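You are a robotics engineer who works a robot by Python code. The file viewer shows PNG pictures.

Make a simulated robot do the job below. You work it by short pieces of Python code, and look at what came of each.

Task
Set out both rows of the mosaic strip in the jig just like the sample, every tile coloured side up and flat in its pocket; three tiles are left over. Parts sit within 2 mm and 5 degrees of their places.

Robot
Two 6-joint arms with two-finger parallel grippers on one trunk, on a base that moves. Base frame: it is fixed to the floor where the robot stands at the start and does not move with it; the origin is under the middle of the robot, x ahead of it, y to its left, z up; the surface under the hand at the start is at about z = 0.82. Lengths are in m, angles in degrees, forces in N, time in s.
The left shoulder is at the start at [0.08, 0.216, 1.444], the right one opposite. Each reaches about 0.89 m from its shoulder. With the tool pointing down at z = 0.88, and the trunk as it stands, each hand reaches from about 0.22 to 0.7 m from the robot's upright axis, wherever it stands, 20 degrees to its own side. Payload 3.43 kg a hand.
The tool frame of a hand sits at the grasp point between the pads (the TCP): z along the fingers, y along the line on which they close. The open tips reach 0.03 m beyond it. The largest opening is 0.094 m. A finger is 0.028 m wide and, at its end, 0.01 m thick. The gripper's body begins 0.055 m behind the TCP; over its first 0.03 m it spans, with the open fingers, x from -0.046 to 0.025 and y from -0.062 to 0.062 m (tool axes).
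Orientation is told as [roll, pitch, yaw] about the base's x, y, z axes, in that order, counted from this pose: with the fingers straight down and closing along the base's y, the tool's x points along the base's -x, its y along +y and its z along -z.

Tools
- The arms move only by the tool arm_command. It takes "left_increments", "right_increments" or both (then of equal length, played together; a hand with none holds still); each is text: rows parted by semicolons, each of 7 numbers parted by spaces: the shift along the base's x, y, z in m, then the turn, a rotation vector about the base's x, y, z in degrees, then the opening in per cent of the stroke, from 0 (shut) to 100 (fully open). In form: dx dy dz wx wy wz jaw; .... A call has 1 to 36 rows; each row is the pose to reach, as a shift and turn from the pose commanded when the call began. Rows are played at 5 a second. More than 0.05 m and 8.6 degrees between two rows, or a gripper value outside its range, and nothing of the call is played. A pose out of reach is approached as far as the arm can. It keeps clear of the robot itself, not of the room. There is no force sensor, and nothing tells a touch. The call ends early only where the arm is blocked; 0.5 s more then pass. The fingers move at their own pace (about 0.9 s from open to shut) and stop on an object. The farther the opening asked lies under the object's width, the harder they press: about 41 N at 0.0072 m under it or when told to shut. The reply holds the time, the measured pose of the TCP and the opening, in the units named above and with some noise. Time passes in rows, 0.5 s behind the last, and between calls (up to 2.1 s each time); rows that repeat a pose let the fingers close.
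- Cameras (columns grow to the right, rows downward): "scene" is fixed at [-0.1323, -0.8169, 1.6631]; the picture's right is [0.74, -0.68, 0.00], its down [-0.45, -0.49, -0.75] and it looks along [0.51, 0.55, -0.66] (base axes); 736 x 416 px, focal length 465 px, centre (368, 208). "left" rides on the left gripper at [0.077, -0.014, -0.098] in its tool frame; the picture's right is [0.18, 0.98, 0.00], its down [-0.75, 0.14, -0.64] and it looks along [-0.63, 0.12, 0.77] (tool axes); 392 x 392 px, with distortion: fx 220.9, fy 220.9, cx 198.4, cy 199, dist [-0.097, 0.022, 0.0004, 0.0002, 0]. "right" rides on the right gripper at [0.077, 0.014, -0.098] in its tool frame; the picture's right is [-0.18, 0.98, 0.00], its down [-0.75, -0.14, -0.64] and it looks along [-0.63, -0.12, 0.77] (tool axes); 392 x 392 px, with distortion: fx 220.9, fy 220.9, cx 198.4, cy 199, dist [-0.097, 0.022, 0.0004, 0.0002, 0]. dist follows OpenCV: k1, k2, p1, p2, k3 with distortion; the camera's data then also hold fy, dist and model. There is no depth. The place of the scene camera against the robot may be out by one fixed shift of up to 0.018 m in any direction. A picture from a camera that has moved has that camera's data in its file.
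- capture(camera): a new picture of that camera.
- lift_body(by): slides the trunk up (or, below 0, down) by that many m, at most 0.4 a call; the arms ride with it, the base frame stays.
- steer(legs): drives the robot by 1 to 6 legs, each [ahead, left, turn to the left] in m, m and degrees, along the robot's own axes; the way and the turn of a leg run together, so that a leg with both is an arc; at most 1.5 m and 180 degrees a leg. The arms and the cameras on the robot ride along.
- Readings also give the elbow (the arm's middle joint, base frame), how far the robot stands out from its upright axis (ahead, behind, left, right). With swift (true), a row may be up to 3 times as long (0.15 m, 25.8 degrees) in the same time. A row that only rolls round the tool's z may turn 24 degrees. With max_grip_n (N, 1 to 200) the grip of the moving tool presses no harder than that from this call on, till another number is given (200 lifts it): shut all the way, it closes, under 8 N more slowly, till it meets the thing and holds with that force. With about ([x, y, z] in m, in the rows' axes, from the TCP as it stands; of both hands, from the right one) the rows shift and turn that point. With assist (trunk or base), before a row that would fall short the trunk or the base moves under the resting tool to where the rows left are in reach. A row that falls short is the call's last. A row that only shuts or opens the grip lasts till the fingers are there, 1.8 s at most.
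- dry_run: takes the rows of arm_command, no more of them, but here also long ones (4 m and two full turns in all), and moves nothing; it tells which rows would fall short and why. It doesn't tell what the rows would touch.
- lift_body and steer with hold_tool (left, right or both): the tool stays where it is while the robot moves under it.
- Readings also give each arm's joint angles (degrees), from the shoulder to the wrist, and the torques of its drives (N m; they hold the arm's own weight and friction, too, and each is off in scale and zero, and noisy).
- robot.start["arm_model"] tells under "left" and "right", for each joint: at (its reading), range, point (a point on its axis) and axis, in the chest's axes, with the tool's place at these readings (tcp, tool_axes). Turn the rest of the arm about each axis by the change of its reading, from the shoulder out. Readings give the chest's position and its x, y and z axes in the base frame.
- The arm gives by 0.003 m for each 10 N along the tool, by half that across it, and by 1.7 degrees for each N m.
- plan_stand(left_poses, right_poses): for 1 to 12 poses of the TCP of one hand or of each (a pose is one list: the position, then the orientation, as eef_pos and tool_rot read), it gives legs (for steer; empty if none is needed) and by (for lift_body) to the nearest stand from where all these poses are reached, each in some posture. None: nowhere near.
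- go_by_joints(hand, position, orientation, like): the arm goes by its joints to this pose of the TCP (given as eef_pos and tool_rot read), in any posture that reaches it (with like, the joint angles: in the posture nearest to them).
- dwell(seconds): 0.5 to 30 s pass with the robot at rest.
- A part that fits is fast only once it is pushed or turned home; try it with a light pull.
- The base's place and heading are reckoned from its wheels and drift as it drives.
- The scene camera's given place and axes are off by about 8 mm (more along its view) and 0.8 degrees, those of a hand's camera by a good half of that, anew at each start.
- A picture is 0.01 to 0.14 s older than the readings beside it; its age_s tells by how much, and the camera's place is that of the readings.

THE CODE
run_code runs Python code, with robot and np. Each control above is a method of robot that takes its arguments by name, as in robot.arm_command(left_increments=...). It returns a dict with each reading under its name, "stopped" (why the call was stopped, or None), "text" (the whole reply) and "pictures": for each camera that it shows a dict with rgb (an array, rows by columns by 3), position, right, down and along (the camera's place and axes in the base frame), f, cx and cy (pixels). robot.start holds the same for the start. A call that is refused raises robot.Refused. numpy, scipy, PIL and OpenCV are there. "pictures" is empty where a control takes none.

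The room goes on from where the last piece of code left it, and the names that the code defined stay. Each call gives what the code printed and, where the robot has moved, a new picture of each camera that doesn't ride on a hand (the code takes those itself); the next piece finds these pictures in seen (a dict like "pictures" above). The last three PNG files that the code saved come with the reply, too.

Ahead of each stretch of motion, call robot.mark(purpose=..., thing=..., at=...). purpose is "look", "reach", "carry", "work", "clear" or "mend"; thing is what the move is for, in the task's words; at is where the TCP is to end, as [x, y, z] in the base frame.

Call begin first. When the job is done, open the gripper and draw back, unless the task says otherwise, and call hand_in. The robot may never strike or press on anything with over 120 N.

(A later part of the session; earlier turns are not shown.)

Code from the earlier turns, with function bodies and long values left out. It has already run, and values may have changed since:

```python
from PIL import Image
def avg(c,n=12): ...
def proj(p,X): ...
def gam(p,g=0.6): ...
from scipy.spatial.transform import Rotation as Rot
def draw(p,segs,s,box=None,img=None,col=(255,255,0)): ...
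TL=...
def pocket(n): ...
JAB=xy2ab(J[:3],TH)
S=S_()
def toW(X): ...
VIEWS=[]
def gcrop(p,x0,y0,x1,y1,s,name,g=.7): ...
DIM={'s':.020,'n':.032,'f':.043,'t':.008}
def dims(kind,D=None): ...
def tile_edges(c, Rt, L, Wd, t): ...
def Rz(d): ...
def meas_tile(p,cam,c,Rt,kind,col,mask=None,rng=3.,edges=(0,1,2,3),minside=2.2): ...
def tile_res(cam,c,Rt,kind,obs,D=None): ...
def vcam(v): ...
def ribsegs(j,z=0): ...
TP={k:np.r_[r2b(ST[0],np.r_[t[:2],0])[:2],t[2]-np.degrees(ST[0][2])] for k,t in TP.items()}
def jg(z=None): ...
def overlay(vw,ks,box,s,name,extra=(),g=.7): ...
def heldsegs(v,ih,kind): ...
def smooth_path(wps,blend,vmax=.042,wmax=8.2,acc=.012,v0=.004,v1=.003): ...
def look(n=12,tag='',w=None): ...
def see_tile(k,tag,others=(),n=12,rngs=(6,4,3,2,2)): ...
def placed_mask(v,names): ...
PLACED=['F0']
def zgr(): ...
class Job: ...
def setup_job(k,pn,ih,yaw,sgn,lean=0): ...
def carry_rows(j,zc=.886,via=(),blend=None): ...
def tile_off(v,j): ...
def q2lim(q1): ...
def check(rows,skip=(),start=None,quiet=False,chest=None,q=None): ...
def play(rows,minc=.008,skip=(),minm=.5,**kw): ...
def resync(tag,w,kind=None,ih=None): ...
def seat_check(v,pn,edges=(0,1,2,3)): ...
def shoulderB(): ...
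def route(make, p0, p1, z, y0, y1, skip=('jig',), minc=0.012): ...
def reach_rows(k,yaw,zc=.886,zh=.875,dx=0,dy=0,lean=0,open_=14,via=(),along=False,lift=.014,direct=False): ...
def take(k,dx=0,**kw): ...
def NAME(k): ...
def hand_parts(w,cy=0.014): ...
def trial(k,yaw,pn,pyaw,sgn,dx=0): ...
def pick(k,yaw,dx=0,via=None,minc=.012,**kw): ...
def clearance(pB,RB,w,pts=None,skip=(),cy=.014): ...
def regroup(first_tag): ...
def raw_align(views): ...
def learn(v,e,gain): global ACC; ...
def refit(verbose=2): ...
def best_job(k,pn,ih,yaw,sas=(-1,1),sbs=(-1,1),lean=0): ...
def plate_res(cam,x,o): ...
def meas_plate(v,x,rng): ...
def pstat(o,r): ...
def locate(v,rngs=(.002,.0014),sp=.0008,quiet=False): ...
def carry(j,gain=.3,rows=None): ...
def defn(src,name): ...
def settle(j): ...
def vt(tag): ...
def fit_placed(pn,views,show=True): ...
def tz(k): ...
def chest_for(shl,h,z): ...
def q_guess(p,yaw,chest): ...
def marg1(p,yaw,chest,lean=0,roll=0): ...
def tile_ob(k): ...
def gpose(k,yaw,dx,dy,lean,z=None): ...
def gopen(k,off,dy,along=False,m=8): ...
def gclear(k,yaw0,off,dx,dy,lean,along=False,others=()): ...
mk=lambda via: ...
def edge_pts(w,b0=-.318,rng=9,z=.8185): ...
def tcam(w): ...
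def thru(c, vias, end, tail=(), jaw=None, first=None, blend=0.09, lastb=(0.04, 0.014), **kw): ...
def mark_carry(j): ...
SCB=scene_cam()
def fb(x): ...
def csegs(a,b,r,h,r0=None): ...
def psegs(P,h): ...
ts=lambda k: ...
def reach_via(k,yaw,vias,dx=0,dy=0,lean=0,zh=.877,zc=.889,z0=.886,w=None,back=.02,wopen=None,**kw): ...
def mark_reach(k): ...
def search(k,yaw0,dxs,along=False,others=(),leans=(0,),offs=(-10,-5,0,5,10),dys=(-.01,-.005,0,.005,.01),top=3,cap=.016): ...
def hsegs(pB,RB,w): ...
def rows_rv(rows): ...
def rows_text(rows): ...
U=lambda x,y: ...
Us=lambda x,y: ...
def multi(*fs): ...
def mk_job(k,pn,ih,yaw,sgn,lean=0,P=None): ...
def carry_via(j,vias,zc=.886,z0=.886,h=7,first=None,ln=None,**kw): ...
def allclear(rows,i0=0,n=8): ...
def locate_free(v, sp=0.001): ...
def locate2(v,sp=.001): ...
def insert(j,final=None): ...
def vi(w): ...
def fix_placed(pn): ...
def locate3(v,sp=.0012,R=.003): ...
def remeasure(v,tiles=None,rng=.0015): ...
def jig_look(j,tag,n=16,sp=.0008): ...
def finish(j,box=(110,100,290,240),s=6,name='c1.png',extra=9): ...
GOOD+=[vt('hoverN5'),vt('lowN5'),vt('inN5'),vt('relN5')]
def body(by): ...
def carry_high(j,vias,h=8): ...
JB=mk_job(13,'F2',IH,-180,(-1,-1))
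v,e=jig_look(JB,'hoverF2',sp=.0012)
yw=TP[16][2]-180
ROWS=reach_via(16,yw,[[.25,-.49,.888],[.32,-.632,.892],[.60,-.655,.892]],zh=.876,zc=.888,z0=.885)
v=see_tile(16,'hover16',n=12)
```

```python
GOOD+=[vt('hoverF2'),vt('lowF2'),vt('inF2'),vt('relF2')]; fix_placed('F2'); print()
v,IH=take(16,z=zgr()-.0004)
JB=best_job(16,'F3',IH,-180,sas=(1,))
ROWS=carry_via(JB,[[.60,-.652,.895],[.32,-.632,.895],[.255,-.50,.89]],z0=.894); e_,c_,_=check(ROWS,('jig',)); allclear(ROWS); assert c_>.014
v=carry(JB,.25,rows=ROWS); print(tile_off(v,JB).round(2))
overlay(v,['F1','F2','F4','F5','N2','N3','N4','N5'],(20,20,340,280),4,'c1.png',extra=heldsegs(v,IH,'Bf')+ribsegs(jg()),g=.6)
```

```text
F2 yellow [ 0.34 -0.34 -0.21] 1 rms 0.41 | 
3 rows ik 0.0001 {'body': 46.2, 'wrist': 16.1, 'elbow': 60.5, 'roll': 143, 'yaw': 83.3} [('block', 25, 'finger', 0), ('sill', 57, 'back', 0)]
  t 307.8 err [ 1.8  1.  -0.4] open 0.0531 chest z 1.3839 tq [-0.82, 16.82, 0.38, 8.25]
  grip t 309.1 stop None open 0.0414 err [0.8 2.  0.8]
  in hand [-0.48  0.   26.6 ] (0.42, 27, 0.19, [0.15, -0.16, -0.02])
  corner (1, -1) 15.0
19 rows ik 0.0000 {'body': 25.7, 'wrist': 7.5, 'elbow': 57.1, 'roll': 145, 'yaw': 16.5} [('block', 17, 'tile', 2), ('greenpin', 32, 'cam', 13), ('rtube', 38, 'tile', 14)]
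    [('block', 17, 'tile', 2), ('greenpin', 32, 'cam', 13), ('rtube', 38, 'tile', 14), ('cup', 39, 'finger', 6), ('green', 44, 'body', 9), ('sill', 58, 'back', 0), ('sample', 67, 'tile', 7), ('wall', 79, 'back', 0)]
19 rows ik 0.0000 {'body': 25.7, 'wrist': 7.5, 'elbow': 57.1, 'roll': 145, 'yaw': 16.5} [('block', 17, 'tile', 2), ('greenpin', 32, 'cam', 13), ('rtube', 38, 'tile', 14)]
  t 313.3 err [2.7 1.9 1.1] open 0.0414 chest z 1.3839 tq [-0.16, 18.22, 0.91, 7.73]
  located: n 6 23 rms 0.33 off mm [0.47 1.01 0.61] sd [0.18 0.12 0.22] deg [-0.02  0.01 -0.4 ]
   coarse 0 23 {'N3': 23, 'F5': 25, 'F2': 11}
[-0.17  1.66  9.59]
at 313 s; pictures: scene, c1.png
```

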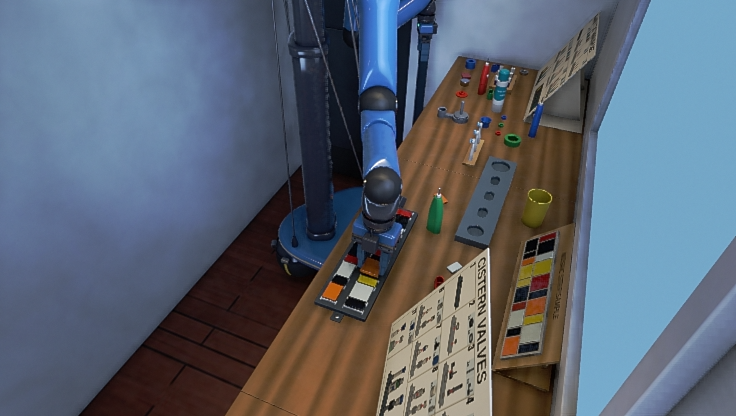

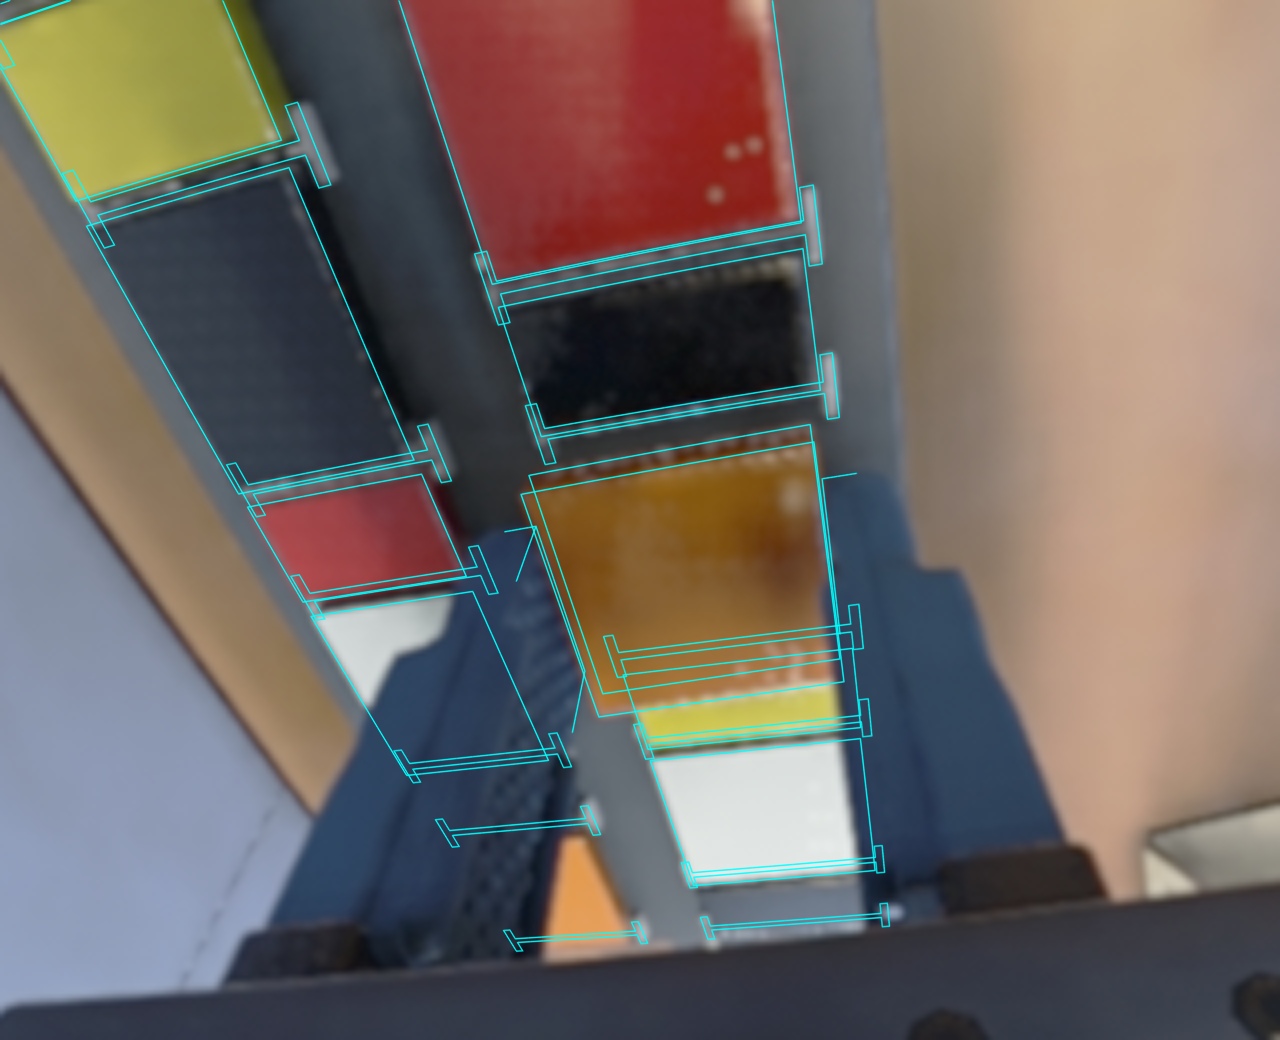

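```python
v=settle(JB)
v=finish(JB,(100,60,290,250),6,extra=8)
```

```text
9 rows ik 0.0000 {'body': 40.0, 'wrist': 19.9, 'elbow': 53.2, 'roll': 148, 'yaw': 15.0} [('board1', 90, 'wrist', 2), ('green', 97, 'cam', 4)]
  t 315.2 err [1.3 0.9 0.3] open 0.0414 chest z 1.3839 tq [-0.82, 18.24, 0.35, 7.82]
  located: n 1 20 rms 0.41 off mm [-0.09 -0.04  0.66] sd [0.17 0.12 0.22] deg [-0.17  0.01 -0.22]
   coarse 0 26 {'N3': 24, 'F5': 25, 'F2': 18}
  tile rel pocket (a,b, underside vs rib top) mm [-0.17 -0.27 -2.68] aimed depth 3.2
  release t 316.7 None 0.0492
  located: n 6 20 rms 0.39 off mm [-0.77 -1.35  0.09] sd [0.17 0.11 0.21] deg [-0.2  -0.13 -0.17]
   coarse -1 29 {'N3': 22, 'F5': 25, 'F2': 36}
  seat: edge residual px (model outside +) {'-a': (-0.54, 9), '-b': (-0.84, 9), '+a': (0.55, 9)}
at 317 s; pictures: scene, c1.png
```

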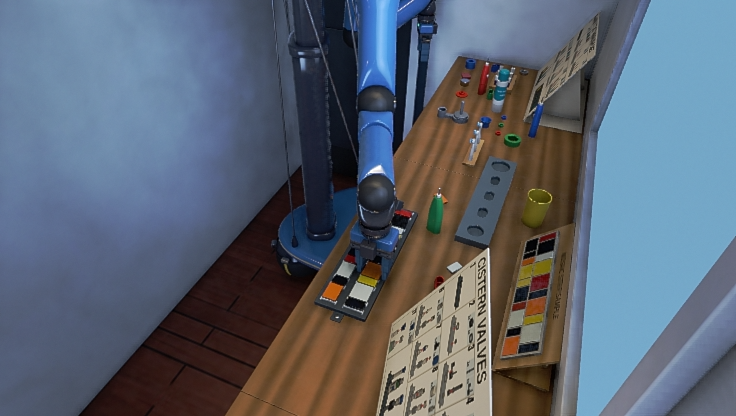

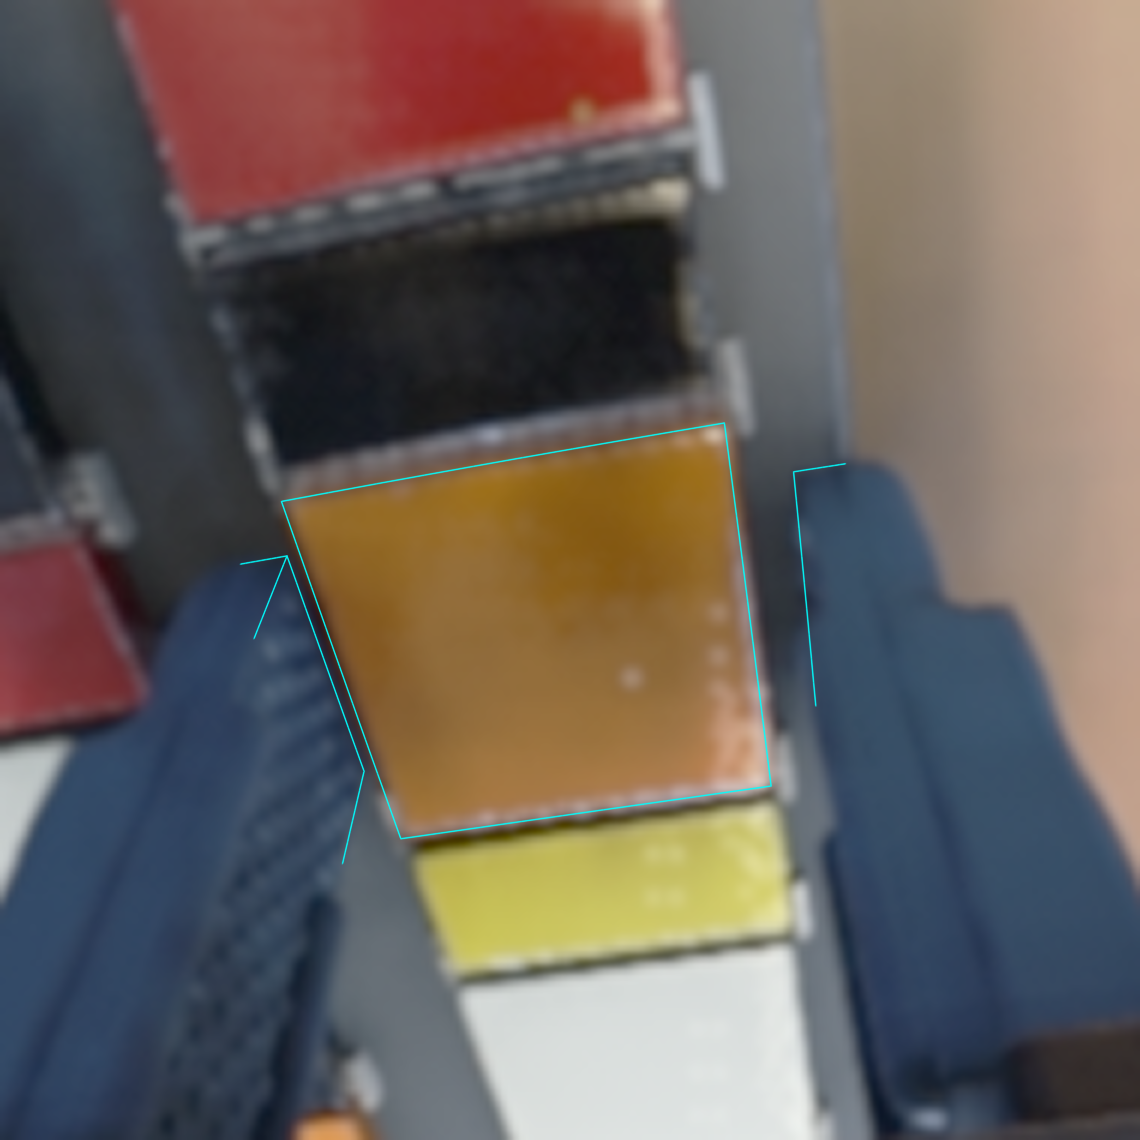

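```python
c=S.cmd
for end in([.235,-.385,.985,-180,0,94,0],[.235,-.385,.985,-180,4,94,0],[.225,-.385,.975,-180,4,94,0],[.235,-.385,.975,-180,8,94,0]):
    ROWS=smooth_path([c,np.r_[c[:2],.895,c[3:]],end],[(.02,.04)]); e_,c_,_=check(ROWS,('jig',))
    if e_<.002 and min(S.marg.values())>2.5: break
robot.mark(purpose='clear',thing='finished mosaic strip',at=list(toW(np.array(end[:3]))))
play(ROWS,skip=('jig',))
v=look(24,'final'); placed_mask(v,PLACED); locate(v,sp=.0015,quiet=True); e=locate3(v,.0015)
overlay(v,PLACED,(40,0,340,270),4,'c1.png',g=.65)
p=avg('scene',24); gcrop(p,290,180,590,375,4,'c2.png',.8)
```

```text
7 rows ik 0.0258 {'body': 36.7, 'wrist': 0.0, 'elbow': 54.0, 'roll': 150, 'yaw': 10.6} [('board1', 92, 'body', 0), ('rtube', 98, 'finger', 0), ('green', 117, 'cam', 2)]
7 rows ik 0.0082 {'body': 34.6, 'wrist': 0.0, 'elbow': 54.0, 'roll': 150, 'yaw': 11.2} [('board1', 92, 'body', 0), ('rtube', 98, 'finger', 0), ('green', 116, 'cam', 2)]
6 rows ik 0.0000 {'body': 35.4, 'wrist': 1.1, 'elbow': 54.2, 'roll': 150, 'yaw': 10.8} [('board1', 92, 'body', 0), ('rtube', 98, 'finger', 0), ('green', 121, 'cam', 2)]
7 rows ik 0.0000 {'body': 32.0, 'wrist': 3.3, 'elbow': 54.0, 'roll': 150, 'yaw': 11.7} [('board1', 92, 'body', 0), ('rtube', 98, 'finger', 0), ('green', 114, 'cam', 2)]
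7 rows ik 0.0000 {'body': 32.0, 'wrist': 3.3, 'elbow': 54.0, 'roll': 150, 'yaw': 11.7} [('board1', 92, 'body', 0), ('rtube', 98, 'finger', 0), ('green', 114, 'cam', 2)]
  t 318.5 err [0.8 0.1 1.1] open 0.0939 chest z 1.3839 tq [-0.17, 15.34, 0.7, 7.35]
  located: n 23 49 rms 0.40 off mm [-0.04 -1.09  0.01] sd [0.25 0.25 0.29] deg [-0.09  0.22 -0.21]
   coarse 1 112 {'N2': 36, 'F1': 27, 'N3': 21, 'N0': 36, 'F5': 36, 'N5': 36, 'F2': 27, 'F3': 36}
at 319 s; pictures: scene, c1.png, c2.png
```

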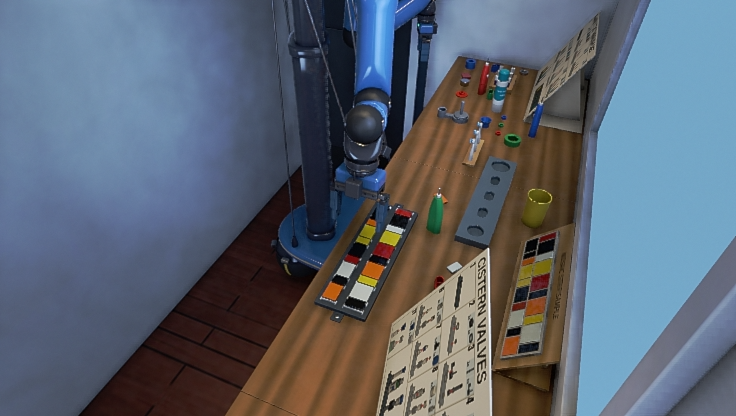

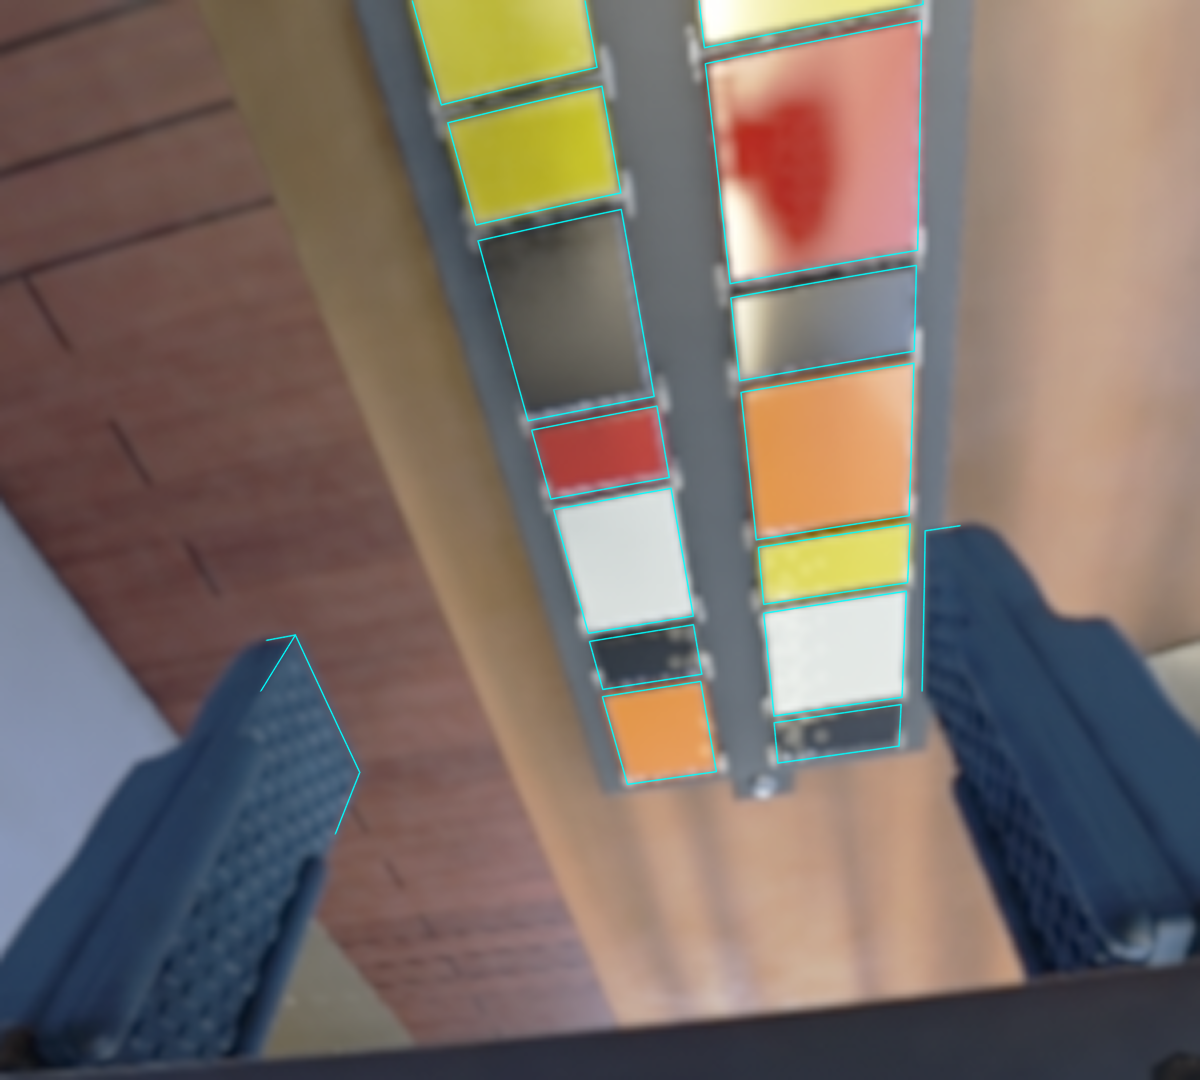

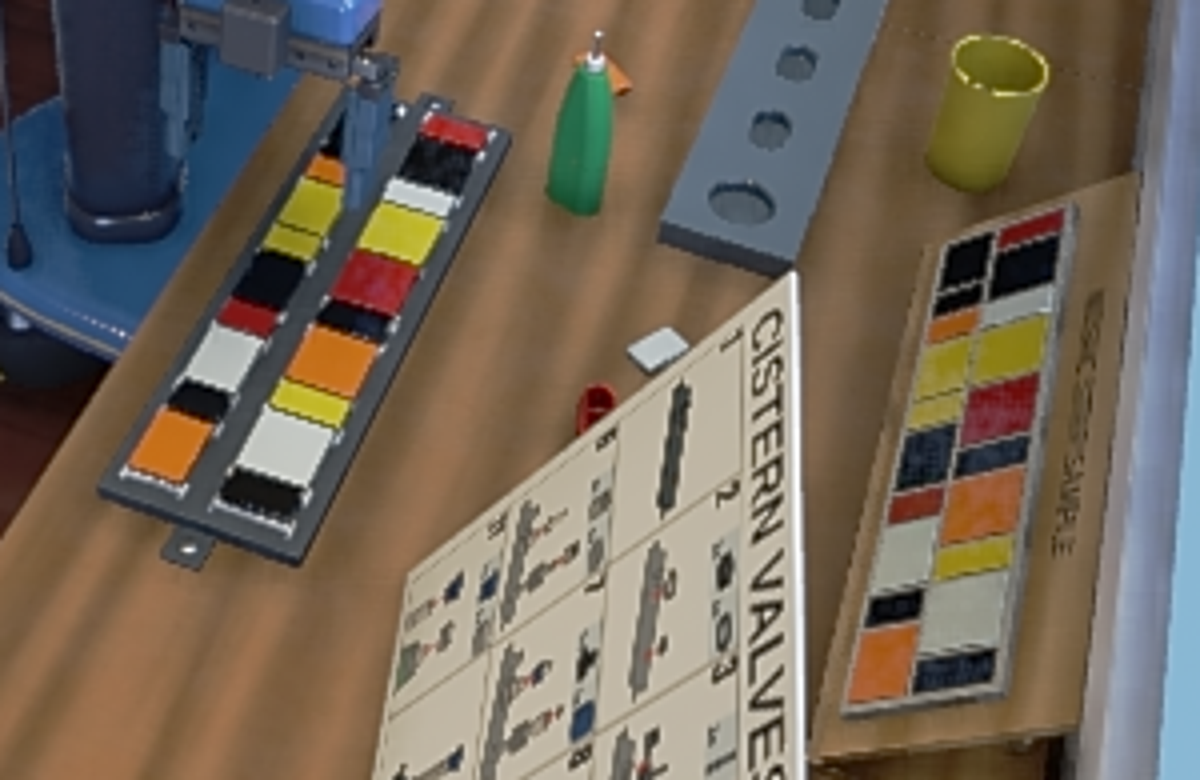

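```python
ALL=[w for w in VIEWS[25:] if 'd' in w and ('plate' in w or len(w.get('ribe',[]))>=14)]
for pn in sorted(PLACED):
    if TL[pn][0]=='black': continue
    i0=vi(vt('rel'+pn)); c0=np.r_[JAB+pocket(pn),tz(pn)]
    ws=[w for w in ALL if vi(w)>=i0 and np.linalg.norm((c0-vcam(w)['position'])[:2])<1.0*(vcam(w)['position'][2]-c0[2])]
    x=fit_placed(pn,ws,show=False); print(pn,TL[pn][0],'a,b,z mm',x[:3].round(1),'tilt',x[3:5].round(1),'yaw',x[5].round(1),len(ws))
s0=robot.start['pictures']['scene']['rgb'].astype(float); s1=p['fl']; s0=s0*(s1[300:,:200].mean((0,1))/s0[300:,:200].mean((0,1)))
Image.fromarray(np.hstack([np.clip(s0,0,255).astype(np.uint8)[30:340,290:620],p['rgb'][30:340,290:620]])).resize((1650,775),Image.LANCZOS).save('c1.png')
sg=[np.r_[t,t[:1]] for t in[tile_edges(np.r_[JAB+pocket(k),tz(k)],Rz(90),*dims(TL[k][1]),DIM['t'])[0] for k in PLACED]]
Image.fromarray(draw(SCB,sg,9,(310,200,425,320),gam(p,.6),(0,255,255))).save('c2.png')
```

```text
F1 white a,b,z mm [ 0.3 -0.1  0.1] tilt [0.  0.2] yaw 0.2 26
F2 yellow a,b,z mm [ 0.3 -0.4 -0.1] tilt [0.8 1.6] yaw -0.6 5
F3 orange a,b,z mm [ 0.9 -0.3  1.9] tilt [-0.3 -1.3] yaw 0.2 2
F5 red a,b,z mm [ 0.4 -0.1  0.3] tilt [ 0.2 -0.5] yaw 0.0 14
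F6 yellow a,b,z mm [-0.2 -0.4 -0.1] tilt [ 0.7 -0.3] yaw -0.1 14
F7 white a,b,z mm [-0.  -0.1 -0.4] tilt [-0.4 -1.6] yaw 0.2 17
F9 red a,b,z mm [ 0.1 -0.3  1. ] tilt [3.1 0.5] yaw -1.0 12
N0 orange a,b,z mm [-0.   0.6  0.1] tilt [-0.2 -0.7] yaw 0.1 11
N2 white a,b,z mm [ 0.2 -0.4  0.2] tilt [ 0.4 -0. ] yaw 0.2 36
N3 red a,b,z mm [ 0.4 -0.3  0.1] tilt [0.1 0.5] yaw -0.1 28
N5 yellow a,b,z mm [-0.1 -0.3  0.2] tilt [ 0.1 -0.7] yaw -0.0 12
N6 yellow a,b,z mm [ 0.3 -0.2  0.3] tilt [0.3 0.1] yaw 0.0 28
N7 orange a,b,z mm [ 0.2 -0.3  0.5] tilt [-1.1 -1.1] yaw 0.6 23
at 319 s; pictures: c1.png, c2.png
```

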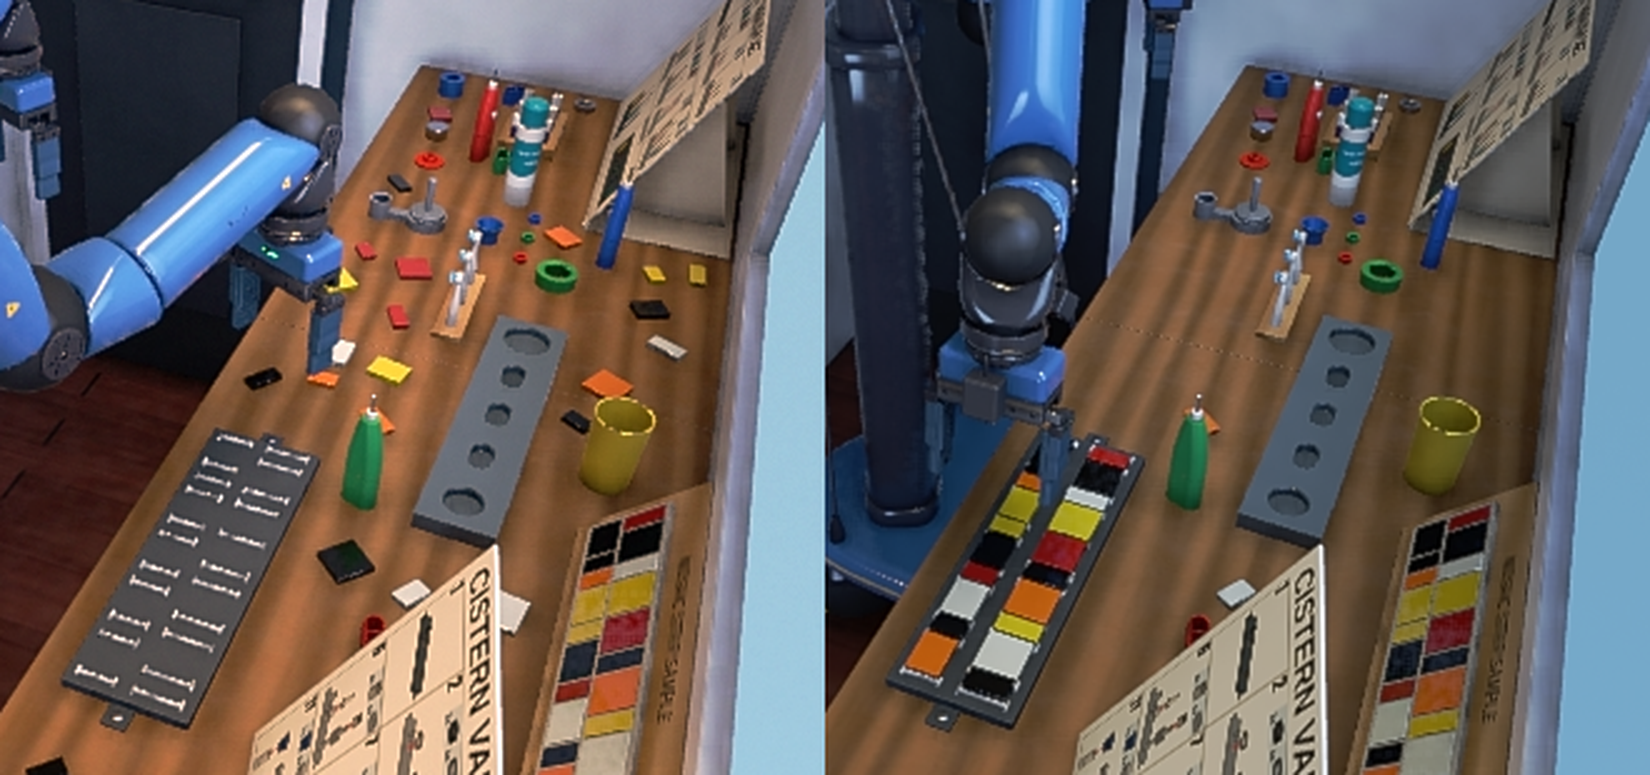

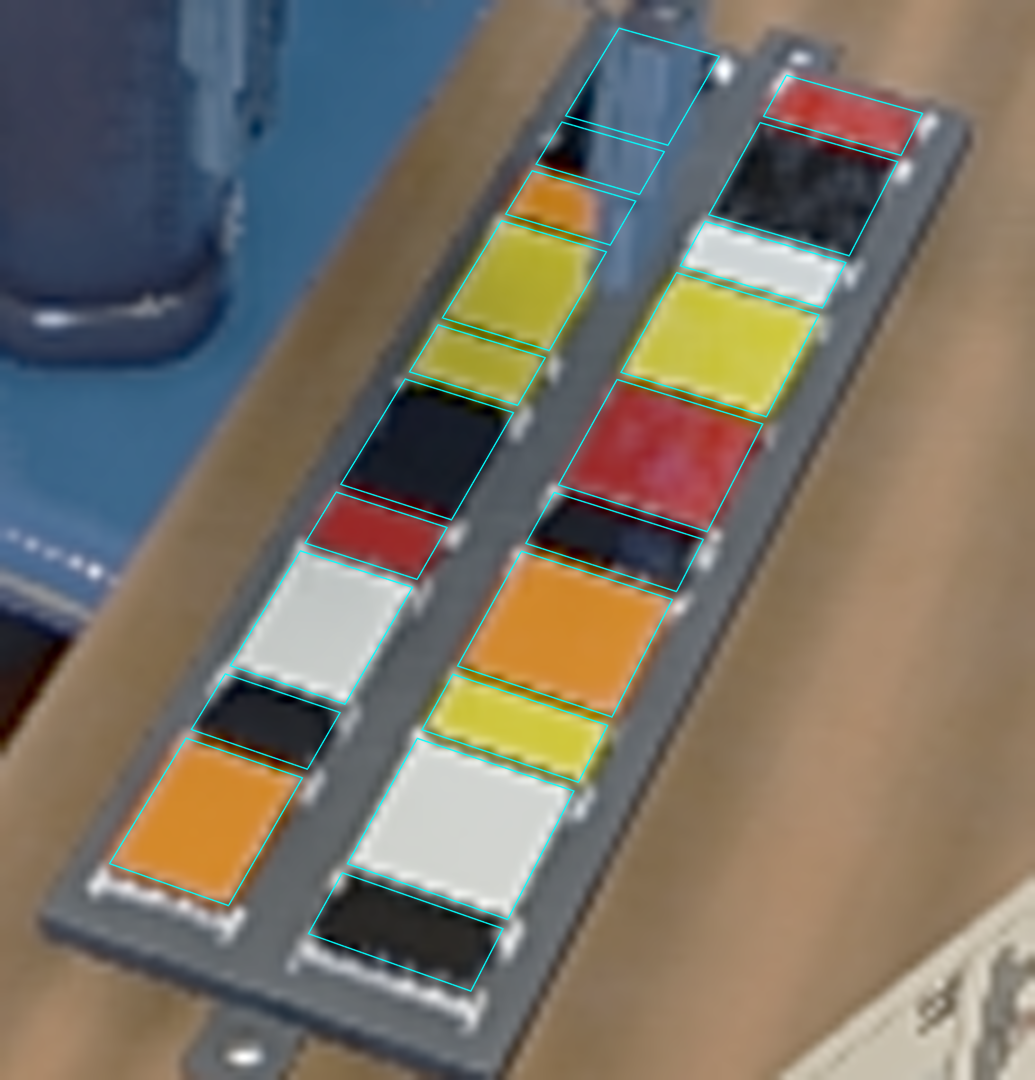

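```python
c0=np.r_[JAB+pocket('F9'),tz('F9')]; ims=[]
for t in('relF7','relF6'):
    w=vt(t); cam=vcam(w); u=proj(cam,c0); box=(int(u[0])-36,int(u[1])-34,int(u[0])+36,int(u[1])+16)
    flat=tile_edges(c0,Rz(90),*dims('Sf'),DIM['t'])[0]; up=flat+np.outer(flat[:,1]>c0[1],[0,0,.0036])
    a=draw(cam,[np.r_[flat,flat[:1]]],10,box,gam(w,.65),(0,255,255)); b=draw(cam,[np.r_[up,up[:1]]],10,box,gam(w,.65),(255,255,0)); ims.append(np.hstack([a,b]))
    for nm,R_,cc in(('flat',Rz(90),c0),('perched',Rot.from_rotvec([np.radians(4.9),0,0]).as_matrix()@Rz(90),c0+[0,0,.0018])):
        o=meas_tile(w,cam,cc,R_,'Sf','red',w['mask'],2.9,(0,2)); o=o[o[:,1]==0]; r=tile_res(cam,cc,R_,'Sf',o); print(t,nm,[r[o[:,0]==e].round(1).tolist() for e in(0,2)])
Image.fromarray(np.vstack(ims)).save('c1.png')
```

```text
relF7 flat [[-1.0, -1.4, -1.4, -1.2, -1.5, -1.2, -1.0, -1.0, -0.9], []]
relF7 perched [[-2.1, -1.9, -1.5, -2.5, -2.1, -1.8, -1.3], []]
relF6 flat [[], []]
relF6 perched [[], []]
at 319 s; pictures: c1.png
```

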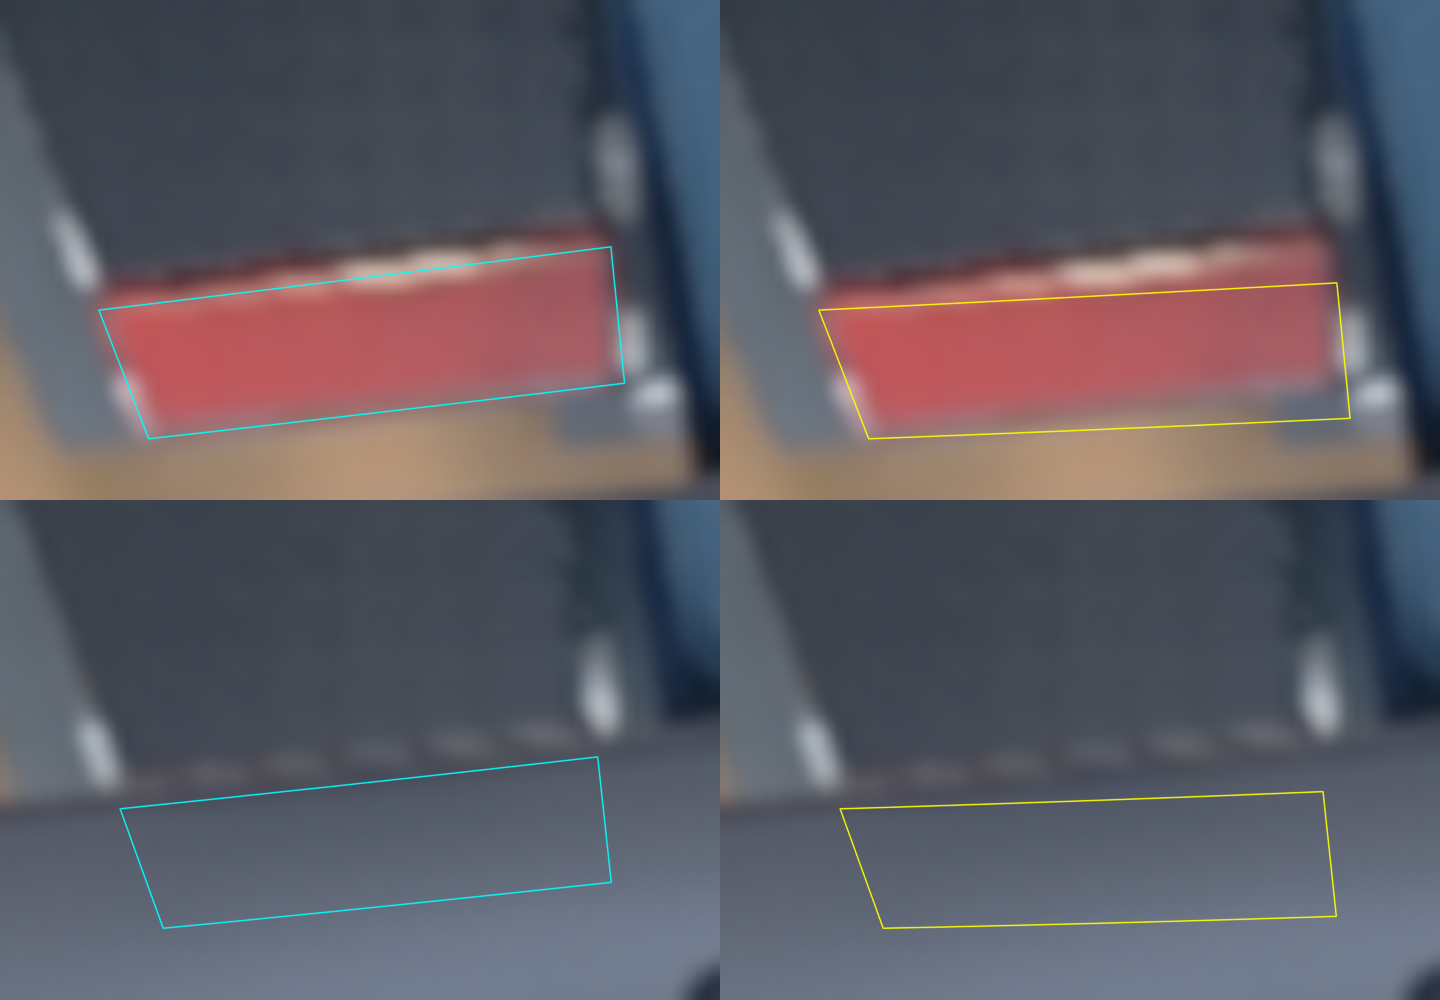

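Request:
hand_in()

```text
Handed in.
```

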